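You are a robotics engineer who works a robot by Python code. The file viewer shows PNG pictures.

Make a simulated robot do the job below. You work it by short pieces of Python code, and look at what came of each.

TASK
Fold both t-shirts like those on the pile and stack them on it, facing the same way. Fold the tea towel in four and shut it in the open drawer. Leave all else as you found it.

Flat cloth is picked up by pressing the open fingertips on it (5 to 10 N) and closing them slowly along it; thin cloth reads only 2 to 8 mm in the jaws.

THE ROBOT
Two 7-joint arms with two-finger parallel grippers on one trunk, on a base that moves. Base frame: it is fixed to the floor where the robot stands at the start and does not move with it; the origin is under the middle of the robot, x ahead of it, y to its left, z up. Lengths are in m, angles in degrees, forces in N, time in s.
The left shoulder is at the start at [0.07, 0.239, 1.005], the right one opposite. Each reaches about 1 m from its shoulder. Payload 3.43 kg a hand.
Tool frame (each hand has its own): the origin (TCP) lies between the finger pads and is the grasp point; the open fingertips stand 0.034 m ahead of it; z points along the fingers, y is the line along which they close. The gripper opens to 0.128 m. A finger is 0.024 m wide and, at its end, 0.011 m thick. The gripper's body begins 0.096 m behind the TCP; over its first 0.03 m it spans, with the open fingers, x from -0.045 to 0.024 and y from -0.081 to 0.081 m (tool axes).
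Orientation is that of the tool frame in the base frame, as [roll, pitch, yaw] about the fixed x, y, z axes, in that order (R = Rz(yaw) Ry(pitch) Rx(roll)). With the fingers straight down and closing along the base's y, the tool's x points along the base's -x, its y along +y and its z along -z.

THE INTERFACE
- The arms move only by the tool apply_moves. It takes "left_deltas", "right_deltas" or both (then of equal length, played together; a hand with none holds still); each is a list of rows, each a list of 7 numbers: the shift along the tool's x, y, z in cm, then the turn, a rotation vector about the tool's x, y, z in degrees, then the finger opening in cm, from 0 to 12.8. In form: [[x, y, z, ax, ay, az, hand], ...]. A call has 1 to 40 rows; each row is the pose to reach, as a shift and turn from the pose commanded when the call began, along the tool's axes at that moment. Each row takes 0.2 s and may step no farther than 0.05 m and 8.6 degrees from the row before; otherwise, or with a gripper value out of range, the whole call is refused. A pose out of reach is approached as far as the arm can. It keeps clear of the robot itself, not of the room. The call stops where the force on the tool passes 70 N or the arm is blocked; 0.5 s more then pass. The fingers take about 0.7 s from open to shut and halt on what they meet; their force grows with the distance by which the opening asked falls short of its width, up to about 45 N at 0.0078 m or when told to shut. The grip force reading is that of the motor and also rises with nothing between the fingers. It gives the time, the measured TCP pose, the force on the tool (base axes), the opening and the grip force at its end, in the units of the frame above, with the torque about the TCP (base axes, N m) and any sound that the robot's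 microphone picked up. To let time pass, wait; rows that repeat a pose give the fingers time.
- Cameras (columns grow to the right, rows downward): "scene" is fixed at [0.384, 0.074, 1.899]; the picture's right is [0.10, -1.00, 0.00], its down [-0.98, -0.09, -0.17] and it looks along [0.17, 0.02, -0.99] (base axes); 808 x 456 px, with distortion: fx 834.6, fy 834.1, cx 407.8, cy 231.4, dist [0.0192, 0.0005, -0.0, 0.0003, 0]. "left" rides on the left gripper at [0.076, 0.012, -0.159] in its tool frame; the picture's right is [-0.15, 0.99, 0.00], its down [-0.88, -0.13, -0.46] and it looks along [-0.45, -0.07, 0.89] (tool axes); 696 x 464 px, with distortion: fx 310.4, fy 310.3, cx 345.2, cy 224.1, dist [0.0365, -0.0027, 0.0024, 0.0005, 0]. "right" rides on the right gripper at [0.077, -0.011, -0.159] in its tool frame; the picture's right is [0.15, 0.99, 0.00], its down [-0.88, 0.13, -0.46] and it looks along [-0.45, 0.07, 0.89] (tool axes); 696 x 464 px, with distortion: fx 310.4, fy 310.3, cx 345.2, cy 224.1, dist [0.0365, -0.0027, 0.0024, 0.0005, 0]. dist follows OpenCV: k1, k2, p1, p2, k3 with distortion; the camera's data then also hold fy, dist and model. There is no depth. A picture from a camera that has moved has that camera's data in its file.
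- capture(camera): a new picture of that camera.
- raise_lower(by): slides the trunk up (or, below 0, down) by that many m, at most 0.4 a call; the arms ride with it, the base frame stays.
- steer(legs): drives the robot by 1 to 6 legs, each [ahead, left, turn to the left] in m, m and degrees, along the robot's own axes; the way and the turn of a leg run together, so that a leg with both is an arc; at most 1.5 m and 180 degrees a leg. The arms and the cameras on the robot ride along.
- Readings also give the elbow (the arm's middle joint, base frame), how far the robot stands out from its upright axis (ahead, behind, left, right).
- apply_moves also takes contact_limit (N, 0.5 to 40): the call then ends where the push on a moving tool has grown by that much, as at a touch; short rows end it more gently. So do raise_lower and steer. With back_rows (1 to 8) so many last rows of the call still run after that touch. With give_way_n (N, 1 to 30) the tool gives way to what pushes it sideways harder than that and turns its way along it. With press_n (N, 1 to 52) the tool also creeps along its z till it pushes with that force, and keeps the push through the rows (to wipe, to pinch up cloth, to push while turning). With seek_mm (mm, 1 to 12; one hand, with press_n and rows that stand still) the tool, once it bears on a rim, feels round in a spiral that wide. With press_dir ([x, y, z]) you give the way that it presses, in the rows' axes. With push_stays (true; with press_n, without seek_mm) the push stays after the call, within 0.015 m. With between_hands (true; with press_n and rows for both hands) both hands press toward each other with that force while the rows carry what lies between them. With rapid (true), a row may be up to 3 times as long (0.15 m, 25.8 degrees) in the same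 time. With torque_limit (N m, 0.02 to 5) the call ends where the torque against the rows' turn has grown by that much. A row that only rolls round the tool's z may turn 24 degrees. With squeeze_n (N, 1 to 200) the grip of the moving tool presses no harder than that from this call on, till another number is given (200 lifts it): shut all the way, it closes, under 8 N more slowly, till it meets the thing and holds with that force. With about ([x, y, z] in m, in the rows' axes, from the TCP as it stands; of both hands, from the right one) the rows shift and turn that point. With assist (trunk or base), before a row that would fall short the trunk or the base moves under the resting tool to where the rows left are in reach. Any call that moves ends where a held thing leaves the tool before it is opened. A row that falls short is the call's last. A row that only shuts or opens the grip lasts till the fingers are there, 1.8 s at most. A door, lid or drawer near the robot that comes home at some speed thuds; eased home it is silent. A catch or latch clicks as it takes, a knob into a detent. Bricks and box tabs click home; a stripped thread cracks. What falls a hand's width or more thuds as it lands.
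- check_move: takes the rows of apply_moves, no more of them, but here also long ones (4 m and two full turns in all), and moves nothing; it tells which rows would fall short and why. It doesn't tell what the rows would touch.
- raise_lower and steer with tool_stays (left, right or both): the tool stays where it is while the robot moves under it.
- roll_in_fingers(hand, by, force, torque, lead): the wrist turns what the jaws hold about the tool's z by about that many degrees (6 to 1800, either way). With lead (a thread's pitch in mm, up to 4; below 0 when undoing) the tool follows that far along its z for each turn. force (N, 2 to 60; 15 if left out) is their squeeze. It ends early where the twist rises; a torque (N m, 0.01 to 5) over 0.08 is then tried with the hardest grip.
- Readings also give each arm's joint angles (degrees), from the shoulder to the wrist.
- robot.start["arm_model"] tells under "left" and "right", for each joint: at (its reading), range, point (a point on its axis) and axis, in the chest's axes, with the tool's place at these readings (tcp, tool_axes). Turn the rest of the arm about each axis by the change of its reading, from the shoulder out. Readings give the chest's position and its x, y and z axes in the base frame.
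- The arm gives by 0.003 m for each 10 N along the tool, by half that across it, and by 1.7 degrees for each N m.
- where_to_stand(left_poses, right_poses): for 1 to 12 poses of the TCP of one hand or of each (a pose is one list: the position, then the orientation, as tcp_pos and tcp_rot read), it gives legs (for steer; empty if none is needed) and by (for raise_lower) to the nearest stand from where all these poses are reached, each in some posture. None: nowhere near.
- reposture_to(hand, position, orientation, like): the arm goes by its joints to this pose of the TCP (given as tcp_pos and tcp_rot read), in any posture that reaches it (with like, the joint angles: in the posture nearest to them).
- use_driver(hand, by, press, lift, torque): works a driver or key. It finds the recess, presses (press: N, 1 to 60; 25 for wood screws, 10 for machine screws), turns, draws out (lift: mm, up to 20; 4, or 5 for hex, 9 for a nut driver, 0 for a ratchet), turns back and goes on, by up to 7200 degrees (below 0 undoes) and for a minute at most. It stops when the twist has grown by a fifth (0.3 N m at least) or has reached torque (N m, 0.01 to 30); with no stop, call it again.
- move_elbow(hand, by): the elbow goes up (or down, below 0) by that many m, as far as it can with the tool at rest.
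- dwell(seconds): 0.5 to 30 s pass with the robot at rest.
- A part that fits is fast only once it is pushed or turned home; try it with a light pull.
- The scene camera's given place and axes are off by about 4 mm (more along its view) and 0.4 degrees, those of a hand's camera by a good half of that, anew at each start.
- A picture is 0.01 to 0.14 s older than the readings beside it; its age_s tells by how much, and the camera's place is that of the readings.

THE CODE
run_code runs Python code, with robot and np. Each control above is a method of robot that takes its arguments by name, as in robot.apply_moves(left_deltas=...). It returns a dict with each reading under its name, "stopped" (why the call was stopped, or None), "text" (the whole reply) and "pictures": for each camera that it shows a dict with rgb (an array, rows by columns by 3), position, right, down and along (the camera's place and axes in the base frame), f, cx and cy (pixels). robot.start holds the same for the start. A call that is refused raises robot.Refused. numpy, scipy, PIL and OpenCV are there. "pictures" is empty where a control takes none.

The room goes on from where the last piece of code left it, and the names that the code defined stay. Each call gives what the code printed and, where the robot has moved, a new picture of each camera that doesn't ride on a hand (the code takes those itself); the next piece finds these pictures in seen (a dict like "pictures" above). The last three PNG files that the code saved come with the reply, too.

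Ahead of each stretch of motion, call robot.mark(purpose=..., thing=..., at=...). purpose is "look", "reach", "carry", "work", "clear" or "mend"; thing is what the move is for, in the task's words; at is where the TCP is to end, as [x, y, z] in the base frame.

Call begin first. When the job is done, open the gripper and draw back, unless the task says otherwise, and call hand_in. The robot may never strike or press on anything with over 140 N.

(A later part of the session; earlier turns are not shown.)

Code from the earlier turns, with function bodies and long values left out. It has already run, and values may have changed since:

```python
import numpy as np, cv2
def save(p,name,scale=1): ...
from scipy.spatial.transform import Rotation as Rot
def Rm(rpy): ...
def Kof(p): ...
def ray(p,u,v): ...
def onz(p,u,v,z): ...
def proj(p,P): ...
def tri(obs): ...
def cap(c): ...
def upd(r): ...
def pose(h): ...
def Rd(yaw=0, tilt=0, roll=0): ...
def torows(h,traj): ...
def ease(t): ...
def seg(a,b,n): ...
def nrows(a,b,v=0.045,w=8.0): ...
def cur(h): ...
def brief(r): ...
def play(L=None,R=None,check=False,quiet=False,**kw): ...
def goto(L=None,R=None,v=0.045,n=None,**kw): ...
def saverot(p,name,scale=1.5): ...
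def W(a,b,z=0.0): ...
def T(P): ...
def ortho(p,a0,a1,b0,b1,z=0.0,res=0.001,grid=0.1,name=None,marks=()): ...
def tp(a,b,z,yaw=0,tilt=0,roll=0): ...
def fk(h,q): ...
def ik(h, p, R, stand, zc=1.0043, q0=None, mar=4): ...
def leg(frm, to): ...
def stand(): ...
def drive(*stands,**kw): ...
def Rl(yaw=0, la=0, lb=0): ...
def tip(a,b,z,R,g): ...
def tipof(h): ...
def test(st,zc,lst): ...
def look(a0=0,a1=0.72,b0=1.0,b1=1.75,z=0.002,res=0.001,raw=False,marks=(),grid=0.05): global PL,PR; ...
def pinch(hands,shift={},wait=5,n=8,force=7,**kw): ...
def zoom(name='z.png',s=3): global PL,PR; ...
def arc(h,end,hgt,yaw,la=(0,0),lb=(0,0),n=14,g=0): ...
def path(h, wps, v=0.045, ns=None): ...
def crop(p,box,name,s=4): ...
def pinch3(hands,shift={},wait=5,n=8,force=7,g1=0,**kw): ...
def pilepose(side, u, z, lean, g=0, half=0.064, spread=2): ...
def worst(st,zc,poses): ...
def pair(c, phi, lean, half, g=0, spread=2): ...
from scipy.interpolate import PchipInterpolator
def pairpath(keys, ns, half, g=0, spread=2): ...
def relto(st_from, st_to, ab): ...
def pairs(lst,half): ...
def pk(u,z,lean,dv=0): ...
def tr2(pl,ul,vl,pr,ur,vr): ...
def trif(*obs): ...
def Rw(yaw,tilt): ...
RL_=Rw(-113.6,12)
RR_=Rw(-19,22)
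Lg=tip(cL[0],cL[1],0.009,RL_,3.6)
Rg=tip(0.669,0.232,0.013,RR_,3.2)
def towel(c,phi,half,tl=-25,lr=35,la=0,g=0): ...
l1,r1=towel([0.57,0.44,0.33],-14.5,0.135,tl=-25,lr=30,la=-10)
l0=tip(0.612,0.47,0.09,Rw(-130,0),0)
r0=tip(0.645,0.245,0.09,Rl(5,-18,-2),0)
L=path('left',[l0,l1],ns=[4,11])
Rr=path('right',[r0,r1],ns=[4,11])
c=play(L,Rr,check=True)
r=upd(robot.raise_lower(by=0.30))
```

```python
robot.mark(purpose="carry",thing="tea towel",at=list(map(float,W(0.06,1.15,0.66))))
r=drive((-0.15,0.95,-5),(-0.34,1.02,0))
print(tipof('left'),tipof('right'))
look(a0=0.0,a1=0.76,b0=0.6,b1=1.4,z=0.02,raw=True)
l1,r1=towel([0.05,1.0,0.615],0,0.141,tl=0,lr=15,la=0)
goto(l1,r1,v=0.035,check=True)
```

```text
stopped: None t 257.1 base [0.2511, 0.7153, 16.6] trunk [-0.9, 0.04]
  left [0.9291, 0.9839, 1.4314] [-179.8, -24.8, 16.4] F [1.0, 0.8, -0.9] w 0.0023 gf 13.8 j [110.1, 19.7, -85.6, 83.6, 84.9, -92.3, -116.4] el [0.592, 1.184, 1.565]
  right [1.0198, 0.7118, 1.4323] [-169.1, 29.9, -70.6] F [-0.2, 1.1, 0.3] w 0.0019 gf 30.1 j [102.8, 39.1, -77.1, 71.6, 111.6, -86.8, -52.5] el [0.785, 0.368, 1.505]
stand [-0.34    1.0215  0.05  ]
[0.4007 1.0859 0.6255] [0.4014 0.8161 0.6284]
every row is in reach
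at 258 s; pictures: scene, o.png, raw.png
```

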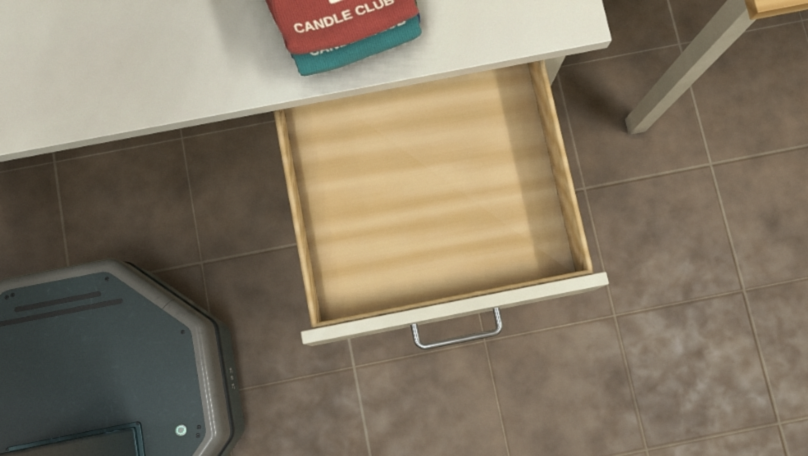

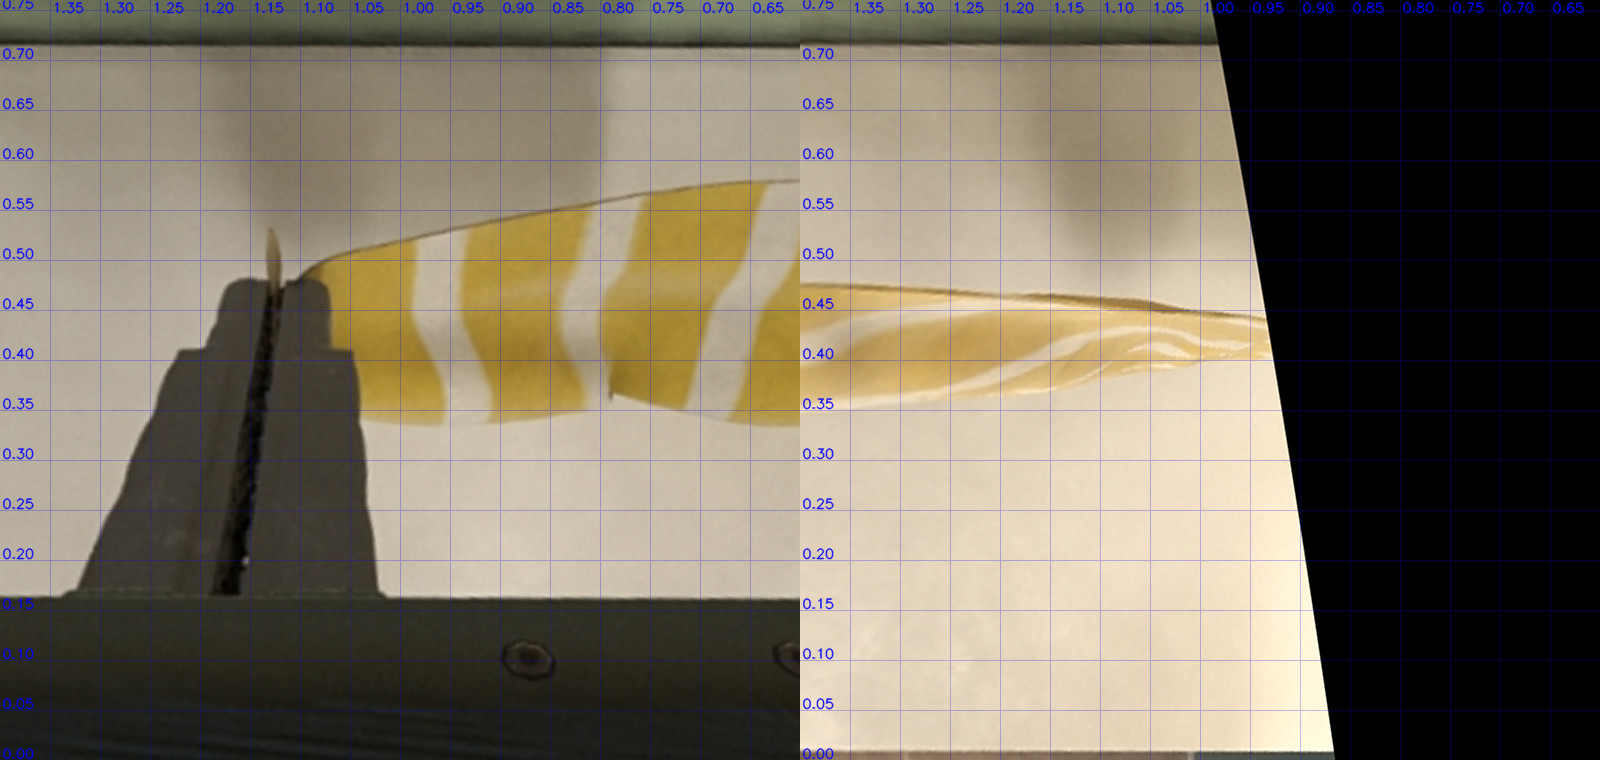

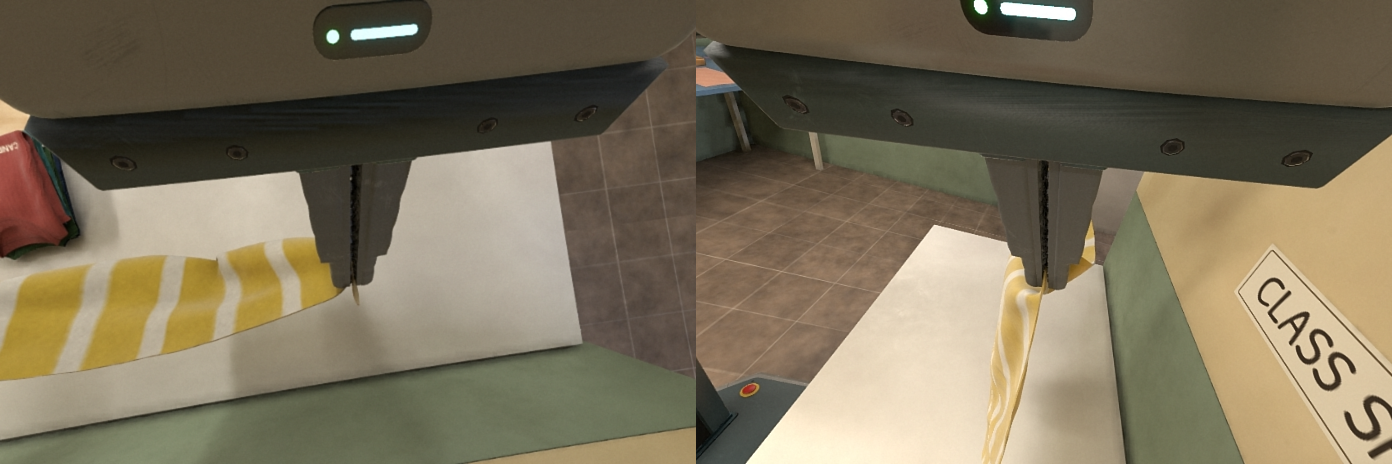

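```python
r=goto(l1,r1,v=0.035)
look(a0=-0.2,a1=0.4,b0=0.6,b1=1.4,z=0.02,raw=True)
```

```text
stopped: None t 264.2 base [0.2511, 0.7153, 16.6] trunk [-0.9, 0.04]
  left [0.5889, 0.9414, 1.4243] [179.9, -0.3, 16.4] F [-0.1, -0.1, -1.0] w 0.0023 gf 14.1 j [116.0, 33.9, -75.2, 126.6, 124.7, -99.0, -81.6] el [0.51, 1.263, 1.591]
  right [0.6716, 0.6622, 1.423] [-179.9, 15.0, -73.5] F [-1.0, 1.0, 0.7] w 0.0019 gf 31.0 j [115.4, 50.6, -75.6, 130.5, 126.0, -88.8, -3.5] el [0.729, 0.282, 1.554]
at 264 s; pictures: scene, o.png, raw.png
```

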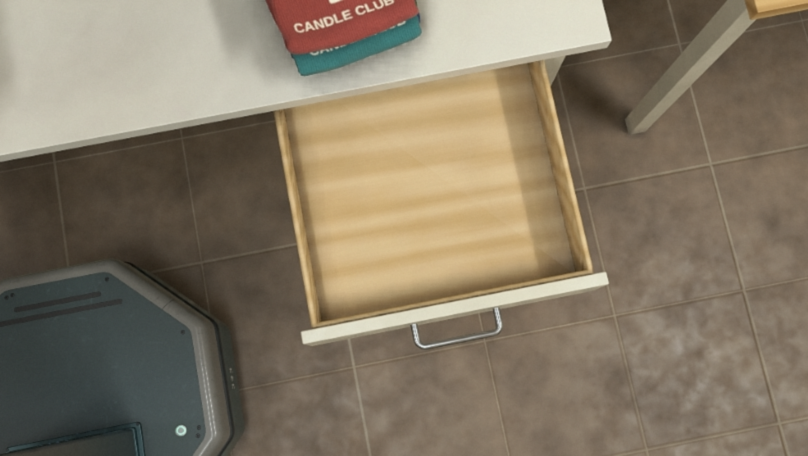

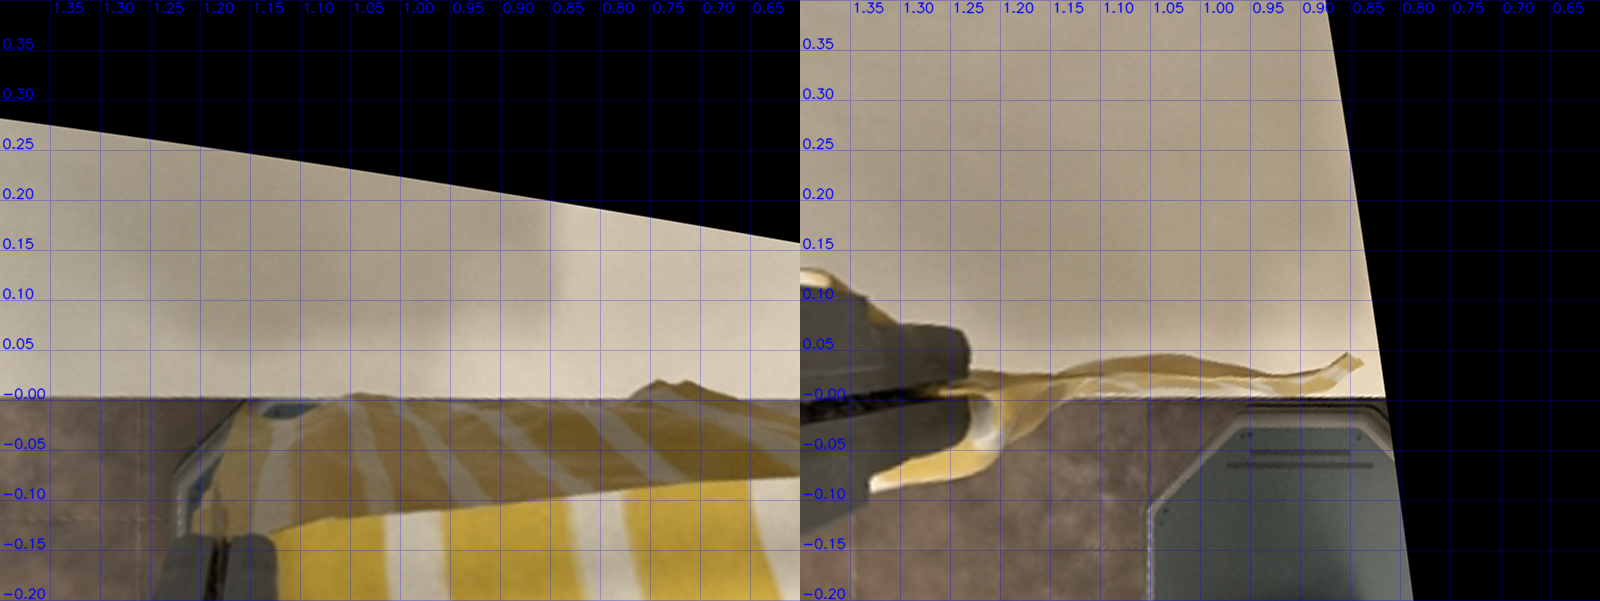

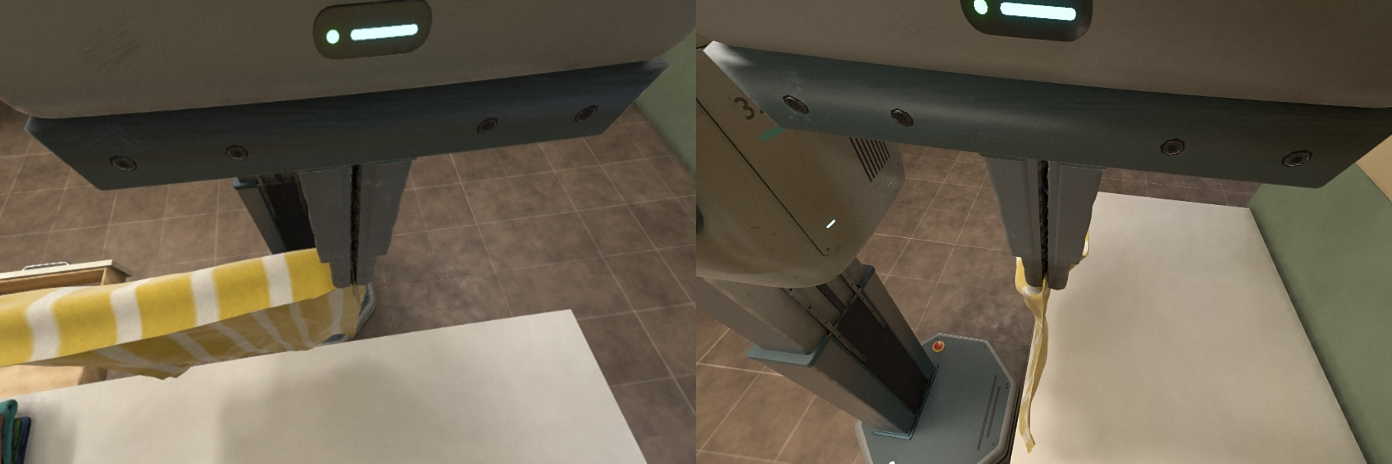

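```python
crop(PL,(80,240,400,400),'c1.png',4); crop(PR,(280,230,420,464),'c2.png',4)
for uv in [(165,379),(181,376)]:
    for uv2 in [(339,447),(333,453)]:
        print(uv,uv2,trif((PL,*uv),(PR,*uv2)))
print(T(PL['position']),T(PR['position']))
```

```text
(165, 379) (339, 447) (array([0.0486, 0.8199, 0.2148]), array([ 0.5, -1.8,  1.7,  0.7]))
(165, 379) (333, 453) (array([0.0436, 0.8127, 0.2001]), array([-0.1,  0.2, -0.2, -0.1]))
(181, 376) (339, 447) (array([0.0454, 0.8264, 0.1746]), array([ 0.8, -3.3,  3.2,  1.4]))
(181, 376) (333, 453) (array([0.0399, 0.8188, 0.1574]), array([ 0.3, -1.3,  1.3,  0.5]))
[0.124  1.1304 0.8085] [0.0585 0.7356 0.7821]
at 264 s; pictures: c1.png, c2.png
```

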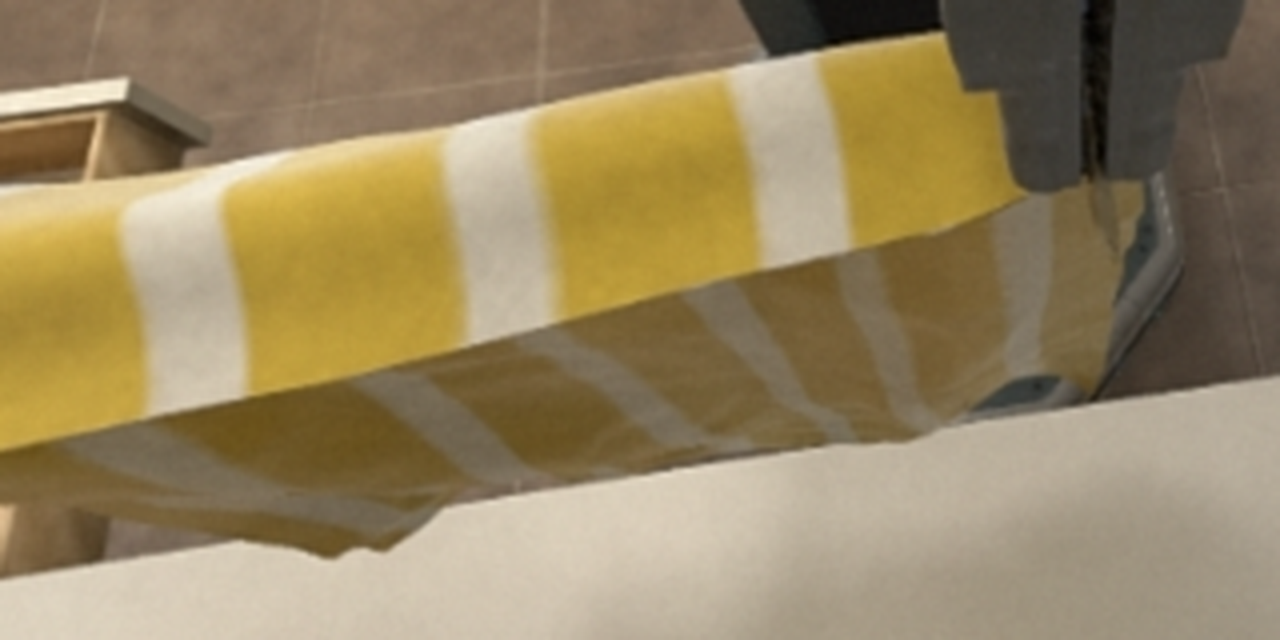

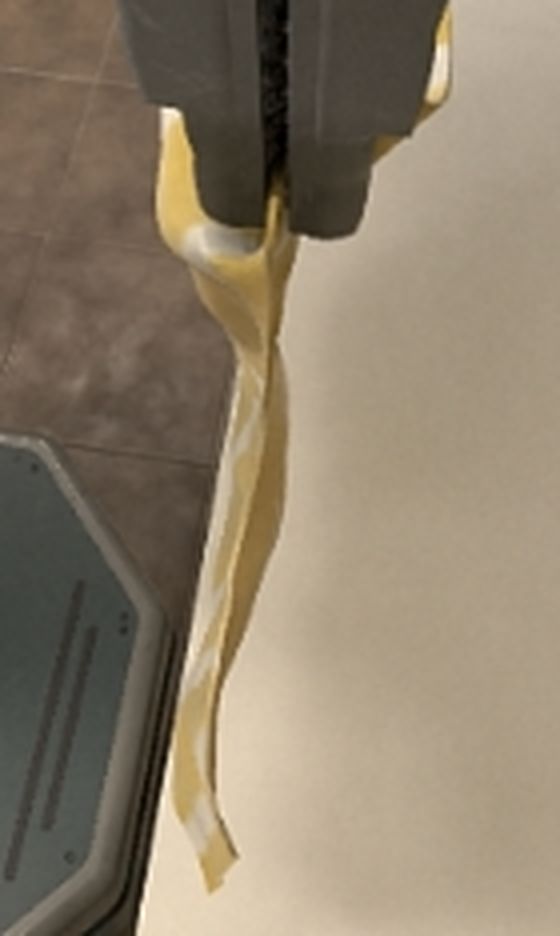

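```python
robot.mark(purpose="work",thing="tea towel, lay out and fold in half",at=list(map(float,W(0.12,1.14,0.06))))
r=upd(robot.raise_lower(by=-0.13)); print(tipof('left'),tipof('right'))
def towelpath(keys,ns,g=0):
    # keys: [a,b,z,phi,half,tl,lr,la]
    t=np.r_[0,np.cumsum(ns)]; f=PchipInterpolator(t,np.array(keys,float),axis=0); L=[];R=[]
    for i in range(1,t[-1]+1):
        k=f(i); l,r_=towel(k[:3],k[3],k[4],k[5],k[6],k[7],g); L.append(l); R.append(r_)
    return L,R
c0=(tipof('left')+tipof('right'))/2
keys=[[*c0,0,0.141,0,15,0],[0.06,1.0,0.435,0,0.144,0,15,0],[0.14,1.0,0.40,0,0.144,0,18,0],[0.29,1.0,0.315,0,0.144,0,22,0],[0.385,1.0,0.225,0,0.144,0,25,0]]
L,Rr=towelpath(keys,[2,3,6,5])
c=play(L,Rr,check=True)
if 'every row' in c['text']:
    r=play(L,Rr)
    look(a0=-0.05,a1=0.55,b0=0.65,b1=1.35,z=0.006,raw=True)
```

```text
[0.0478 1.1421 0.4864] [0.0484 0.8594 0.4858]
every row is in reach
stopped: None t 270.7 base [0.2511, 0.7153, 16.6] trunk [-0.77, 0.17]
  left [0.9129, 1.0402, 1.0337] [179.9, 0.0, 16.9] F [-0.3, -0.4, -0.6] w 0.0023 gf 13.8 j [89.4, 21.4, -91.6, 72.2, 89.9, -87.8, -128.7] el [0.61, 1.202, 1.285]
  right [0.9969, 0.7502, 1.0305] [-180.0, 24.8, -73.6] F [-0.5, 1.5, 1.0] w 0.0019 gf 30.7 j [83.7, 35.7, -84.9, 74.9, 104.2, -74.4, -53.7] el [0.801, 0.395, 1.252]
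at 271 s; pictures: scene, o.png, raw.png
```

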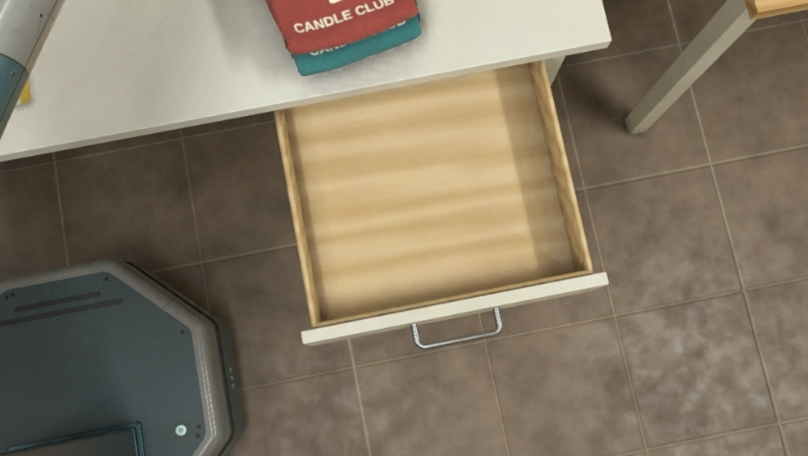

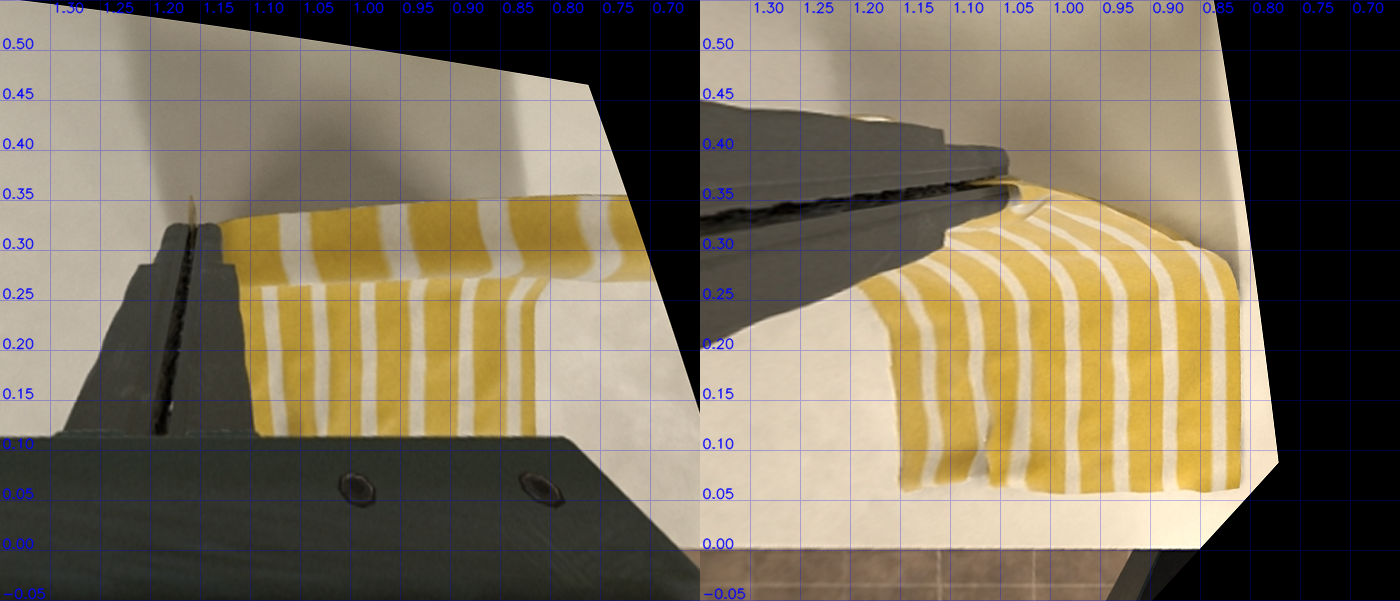

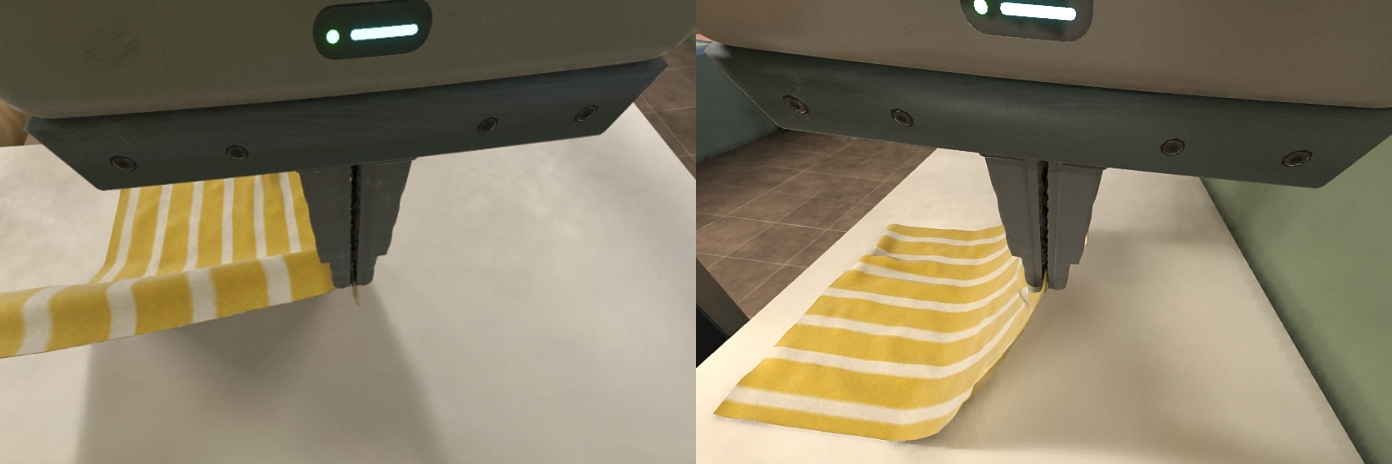

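```python
keys=[keys[-1],[0.315,0.993,0.21,0,0.144,-8,25,-3],[0.225,0.985,0.16,0,0.144,-22,27,-12],[0.135,0.979,0.08,0,0.144,-35,30,-22],[0.088,0.977,0.028,0,0.144,-42,30,-28]]
L,Rr=towelpath(keys,[4,4,5,4])
c=play(L,Rr,check=True)
if 'every row' in c['text']:
    r=play(L,Rr)
    look(a0=-0.05,a1=0.45,b0=0.72,b1=1.27,z=0.007,raw=True,res=0.0007)
```

```text
every row is in reach
stopped: None t 274.9 base [0.2511, 0.7153, 16.6] trunk [-0.77, 0.17]
  left [0.6114, 0.9271, 0.8266] [-180.0, -42.2, 16.2] F [2.9, 1.5, -0.3] w 0.0023 gf 14.0 j [58.8, 24.6, -122.3, 135.1, 1.4, -105.6, -60.7] el [0.529, 1.207, 1.068]
  right [0.7058, 0.636, 0.828] [-149.2, 28.8, -65.0] F [-1.0, 1.6, 1.4] w 0.0019 gf 30.4 j [38.4, 65.6, -88.5, 132.7, 13.2, -38.7, 1.0] el [0.618, 0.181, 1.129]
at 275 s; pictures: scene, o.png, raw.png
```

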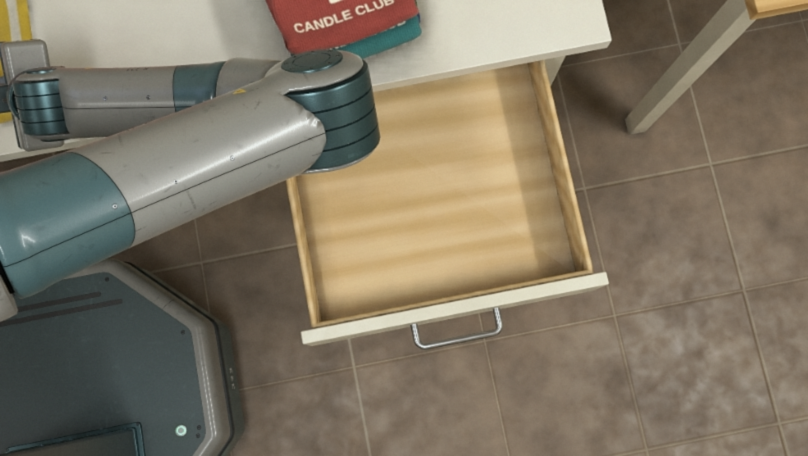

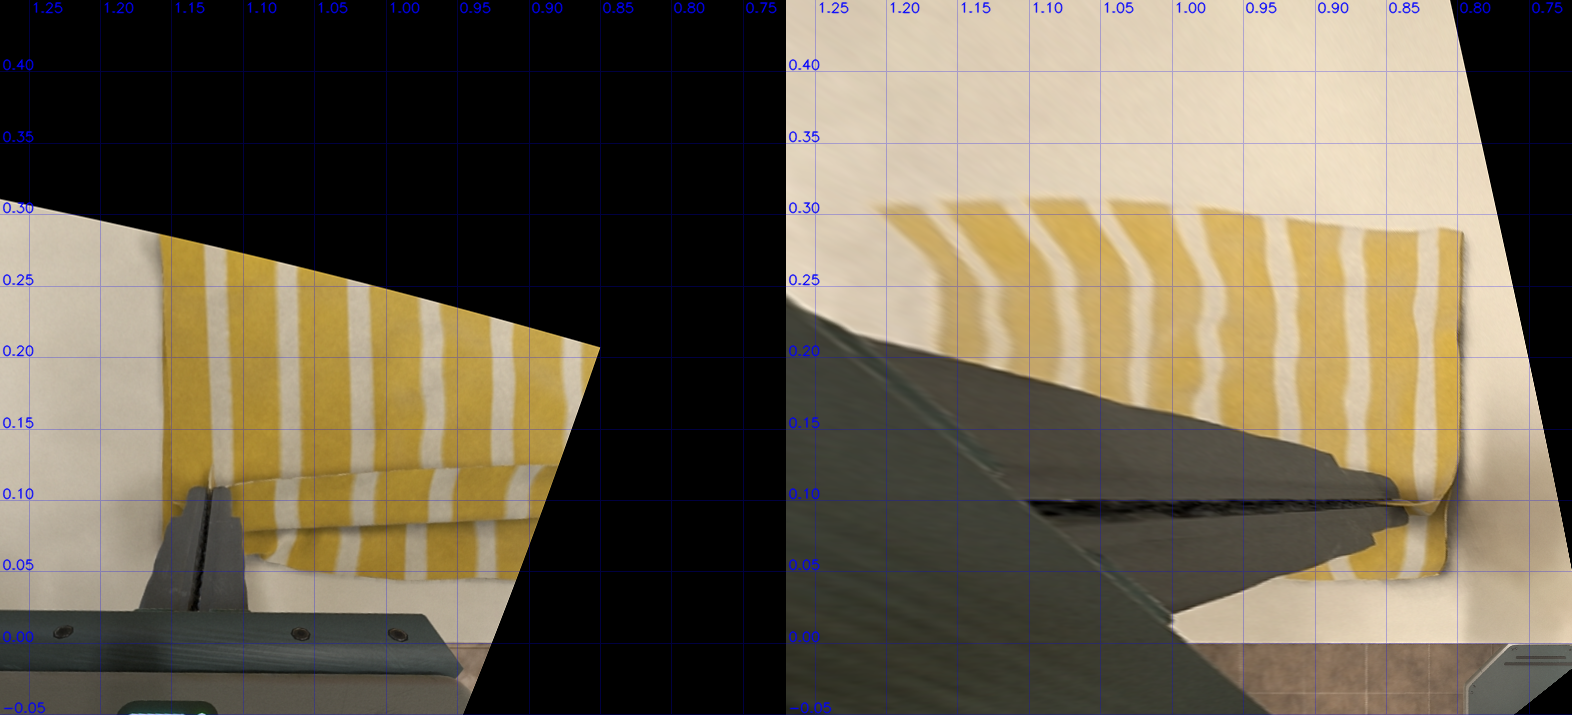

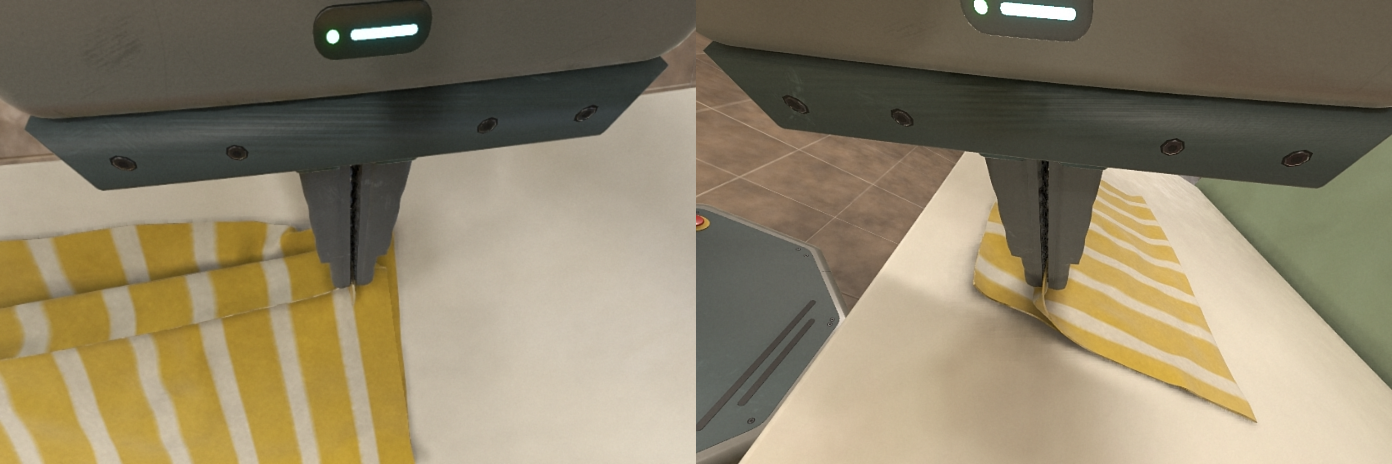

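```python
keys=[keys[-1],[0.062,0.979,0.040,0,0.145,-43,30,-28],[0.040,0.980,0.030,0,0.145,-44,30,-30]]
L,Rr=towelpath(keys,[3,3])
c=play(L,Rr,check=True)
if 'every row' in c['text']:
    r=play(L,Rr)
    look(a0=-0.05,a1=0.45,b0=0.72,b1=1.27,z=0.007,raw=True,res=0.0007)
```

```text
every row is in reach
stopped: None t 277.4 base [0.2511, 0.7153, 16.6] trunk [-0.77, 0.17]
  left [0.5638, 0.9159, 0.8297] [180.0, -43.9, 16.9] F [2.4, 0.6, -0.4] w 0.0023 gf 14.6 j [53.7, 22.1, -125.8, 138.7, -4.8, -115.3, -58.7] el [0.517, 1.186, 1.034]
  right [0.658, 0.6242, 0.8297] [-147.2, 28.5, -64.9] F [-0.8, 2.0, 1.4] w 0.0019 gf 30.5 j [29.2, 67.2, -86.6, 138.2, 0.1, -42.4, 6.9] el [0.589, 0.167, 1.12]
at 277 s; pictures: scene, o.png, raw.png
```

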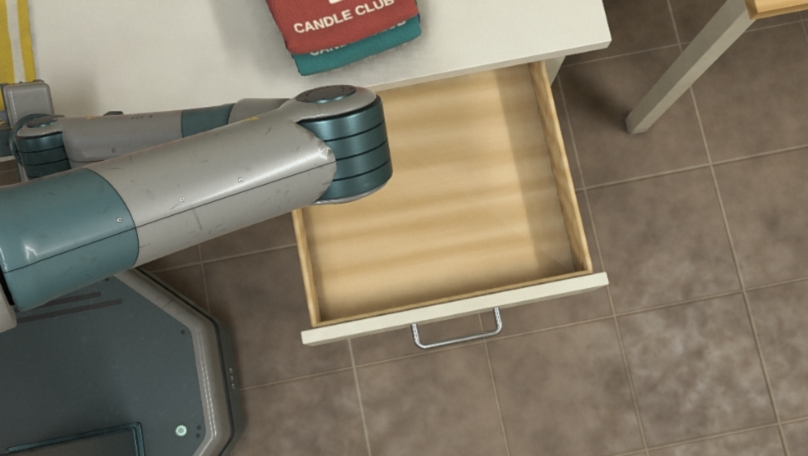

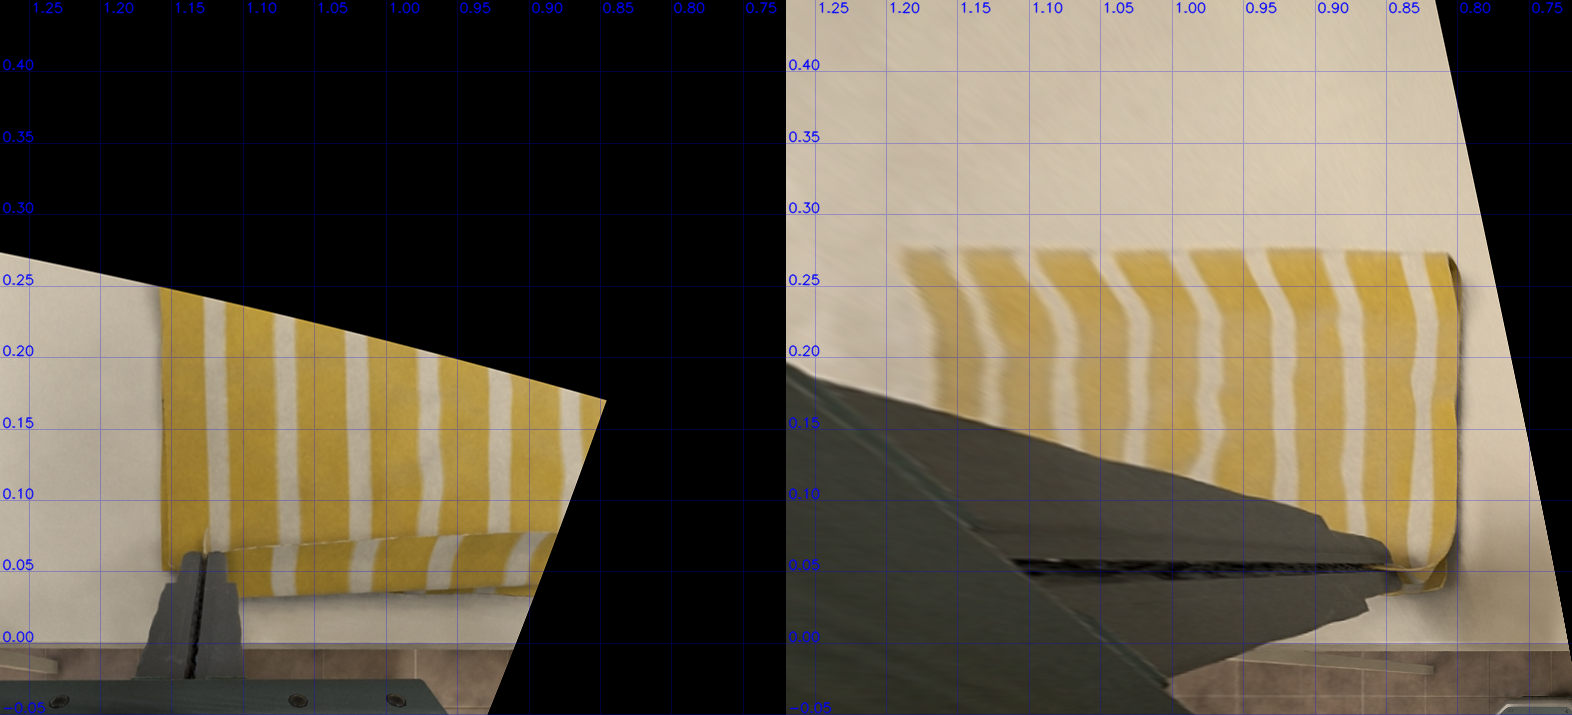

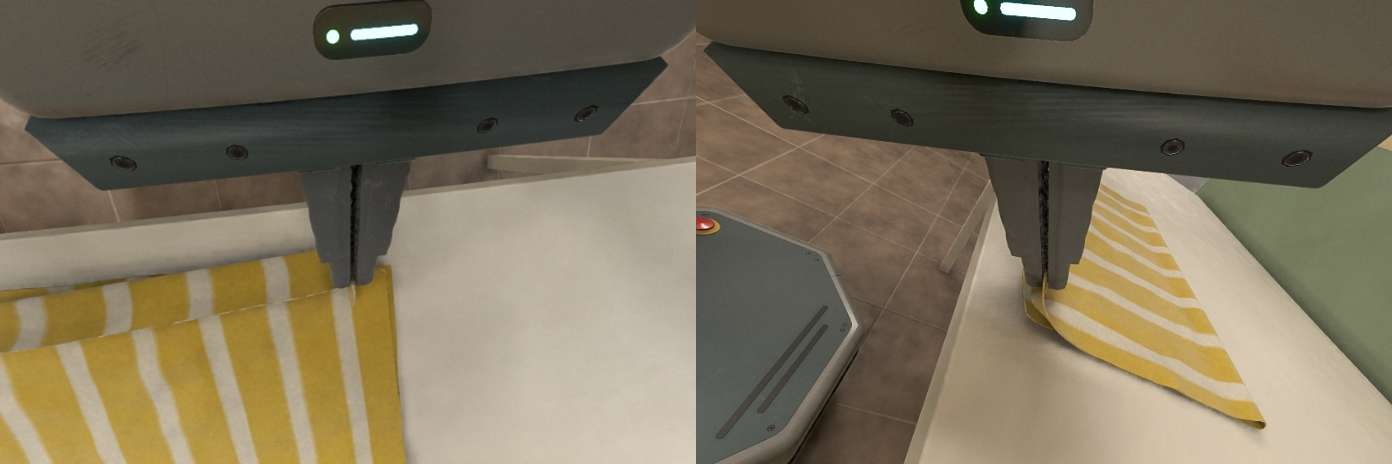

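```python
robot.mark(purpose="mend",thing="tea towel, even up the halves",at=list(map(float,W(0.06,1.125,0.055))))
keys=[keys[-1],[0.088,0.98,0.135,0,0.145,-36,28,-22],[0.19,0.98,0.21,0,0.145,-26,26,-12],[0.35,0.98,0.205,0,0.145,-15,25,-3],[0.30,0.98,0.205,0,0.145,-17,25,-5],[0.215,0.98,0.153,0,0.145,-25,27,-12],[0.127,0.98,0.075,0,0.145,-36,30,-22],[0.083,0.98,0.028,0,0.145,-42,30,-28]]
L,Rr=towelpath(keys,[4,4,6,3,4,5,4])
c=play(L,Rr,check=True)
if 'every row' in c['text']:
    r=play(L,Rr)
    look(a0=-0.05,a1=0.45,b0=0.72,b1=1.27,z=0.007,raw=True,res=0.0007)
```

```text
left hand would fall short: row 2, 3, 4, 5, 6, 7, 8, 9, 10, 11, 12, 13, 14, 15, 16, 17, 18, 19, 20, 21, 22, 23 (row 2: joint 4, 6 at its end (1 is at the shoulder); short by 0.02 m and 1.0 degrees; another posture of the arm reaches the last pose; with assist the robot looks for a place from which the rows are in reach)
right hand would fall short: row 3 (row 3: joint 4 at its end (1 is at the shoulder); short by 0.02 m and 1.0 degrees; another posture of the arm reaches the last pose; with assist the robot looks for a place from which the rows are in reach)
at 277 s; pictures: scene
```

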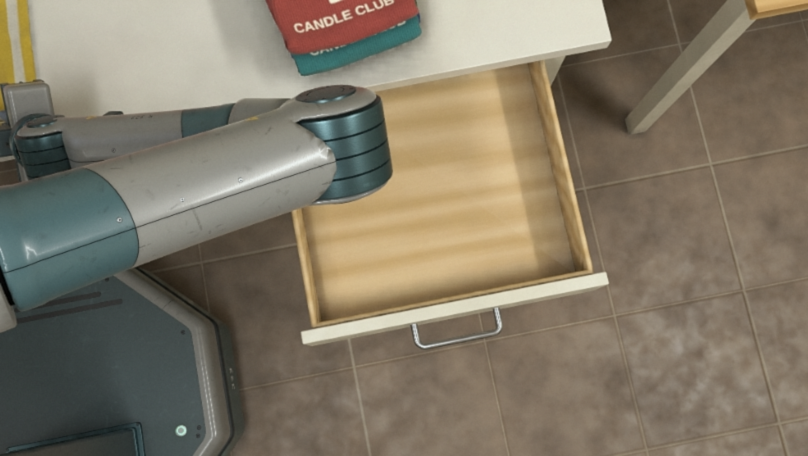

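```python
keys=[keys[0],[0.058,0.98,0.07,0,0.145,-28,28,-16],[0.095,0.98,0.14,0,0.145,-12,26,-5],[0.19,0.98,0.21,0,0.145,-3,25,0],[0.35,0.98,0.205,0,0.145,0,25,0],[0.305,0.98,0.205,0,0.145,-8,25,-3],[0.22,0.98,0.155,0,0.145,-22,27,-12],[0.13,0.98,0.077,0,0.145,-35,30,-22],[0.083,0.98,0.028,0,0.145,-42,30,-28]]
L,Rr=towelpath(keys,[3,3,4,5,3,4,5,4])
c=play(L,Rr,check=True)
if 'every row' in c['text']:
    r=play(L,Rr)
    look(a0=-0.05,a1=0.45,b0=0.72,b1=1.27,z=0.007,raw=True,res=0.0007)
```

```text
every row is in reach
stopped: None t 284.1 base [0.2511, 0.7153, 16.6] trunk [-0.77, 0.17]
  left [0.6054, 0.9281, 0.8282] [-179.7, -42.1, 16.2] F [2.7, 1.1, 0.0] w 0.0023 gf 14.4 j [55.3, 26.3, -118.7, 135.9, -0.6, -106.8, -64.8] el [0.51, 1.213, 1.051]
  right [0.6999, 0.6367, 0.8286] [-149.2, 28.7, -65.5] F [-0.7, 0.6, 1.5] w 0.0019 gf 30.7 j [34.5, 65.3, -84.6, 133.7, 13.2, -40.4, 0.0] el [0.61, 0.18, 1.12]
at 284 s; pictures: scene, o.png, raw.png
```

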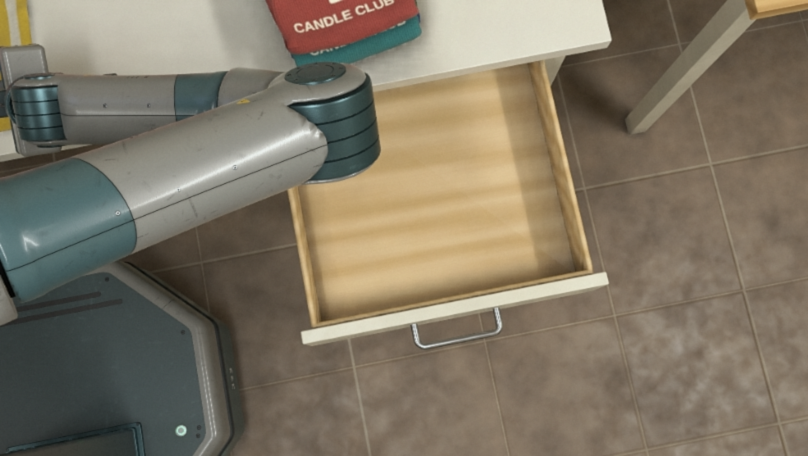

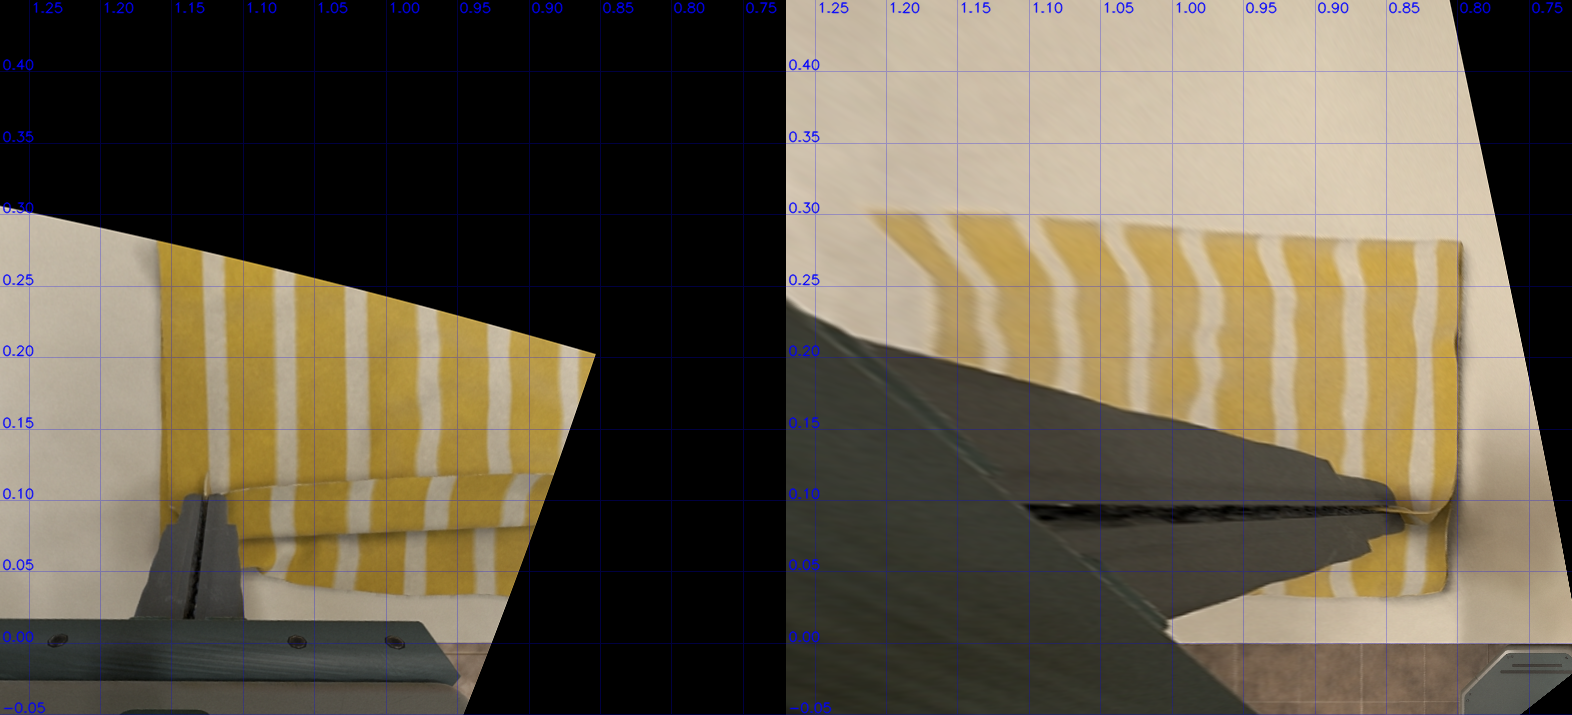

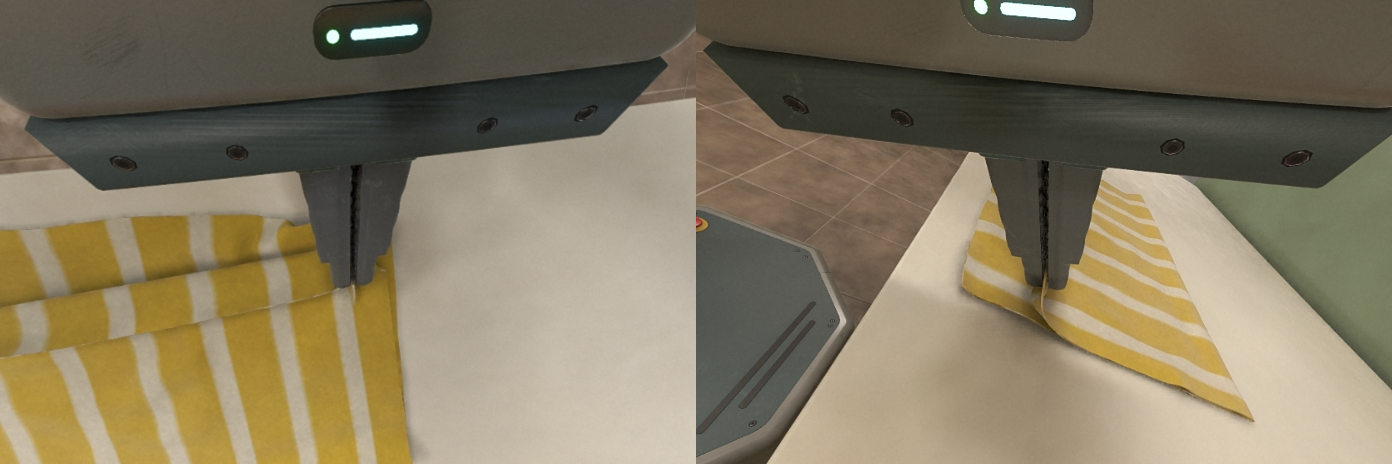

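```python
robot.mark(purpose="clear",thing="tea towel",at=list(map(float,W(0.26,1.0,0.2))))
lA=tip(0.081,1.127,0.030,Rw(-180,-40),3.4); lB=tip(0.058,1.13,0.072,Rw(-180,-22),3.8); lC=tip(0.09,1.13,0.13,Rw(-180,-8),3.8); lD=tip(0.25,1.03,0.17,Rw(-180,0),3.8)
rA=cur('right'); rB=tip(0.060,0.833,0.024,Rl(90,-28,-30),0); rC=tip(0.056,0.828,0.027,Rl(90,-27,-30),2.2); rD=tip(0.045,0.79,0.08,Rl(85,-10,-18),3.0); rE=tip(0.07,0.86,0.17,Rl(45,0,0),3.8)
L=path('left',[lA,lB,lC,lD],ns=[3,3,6,11]); Rr=path('right',[rA,rB,rC,rD,rE],ns=[5,3,3,4,8])
c=play(L,Rr,check=True)
if 'every row' in c['text']:
    r=play(L,Rr)
    look(a0=-0.05,a1=0.45,b0=0.72,b1=1.27,z=0.007,raw=True,res=0.0007)
```

```text
every row is in reach
stopped: None t 289.6 base [0.2511, 0.7153, 16.6] trunk [-0.77, 0.17]
  left [0.8138, 0.8922, 0.9794] [179.9, -0.1, 16.4] F [-0.3, -0.4, -0.4] w 0.0382 gf 0.0 j [79.2, 17.1, -86.1, 95.8, 79.5, -91.5, -101.9] el [0.62, 1.173, 1.214]
  right [0.6902, 0.6772, 0.9795] [180.0, 0.1, -118.4] F [-0.1, -0.7, 0.0] w 0.0389 gf 0.0 j [68.9, 40.8, -79.4, 137.3, 76.3, -99.2, 48.7] el [0.771, 0.352, 1.171]
at 290 s; pictures: scene, o.png, raw.png
```

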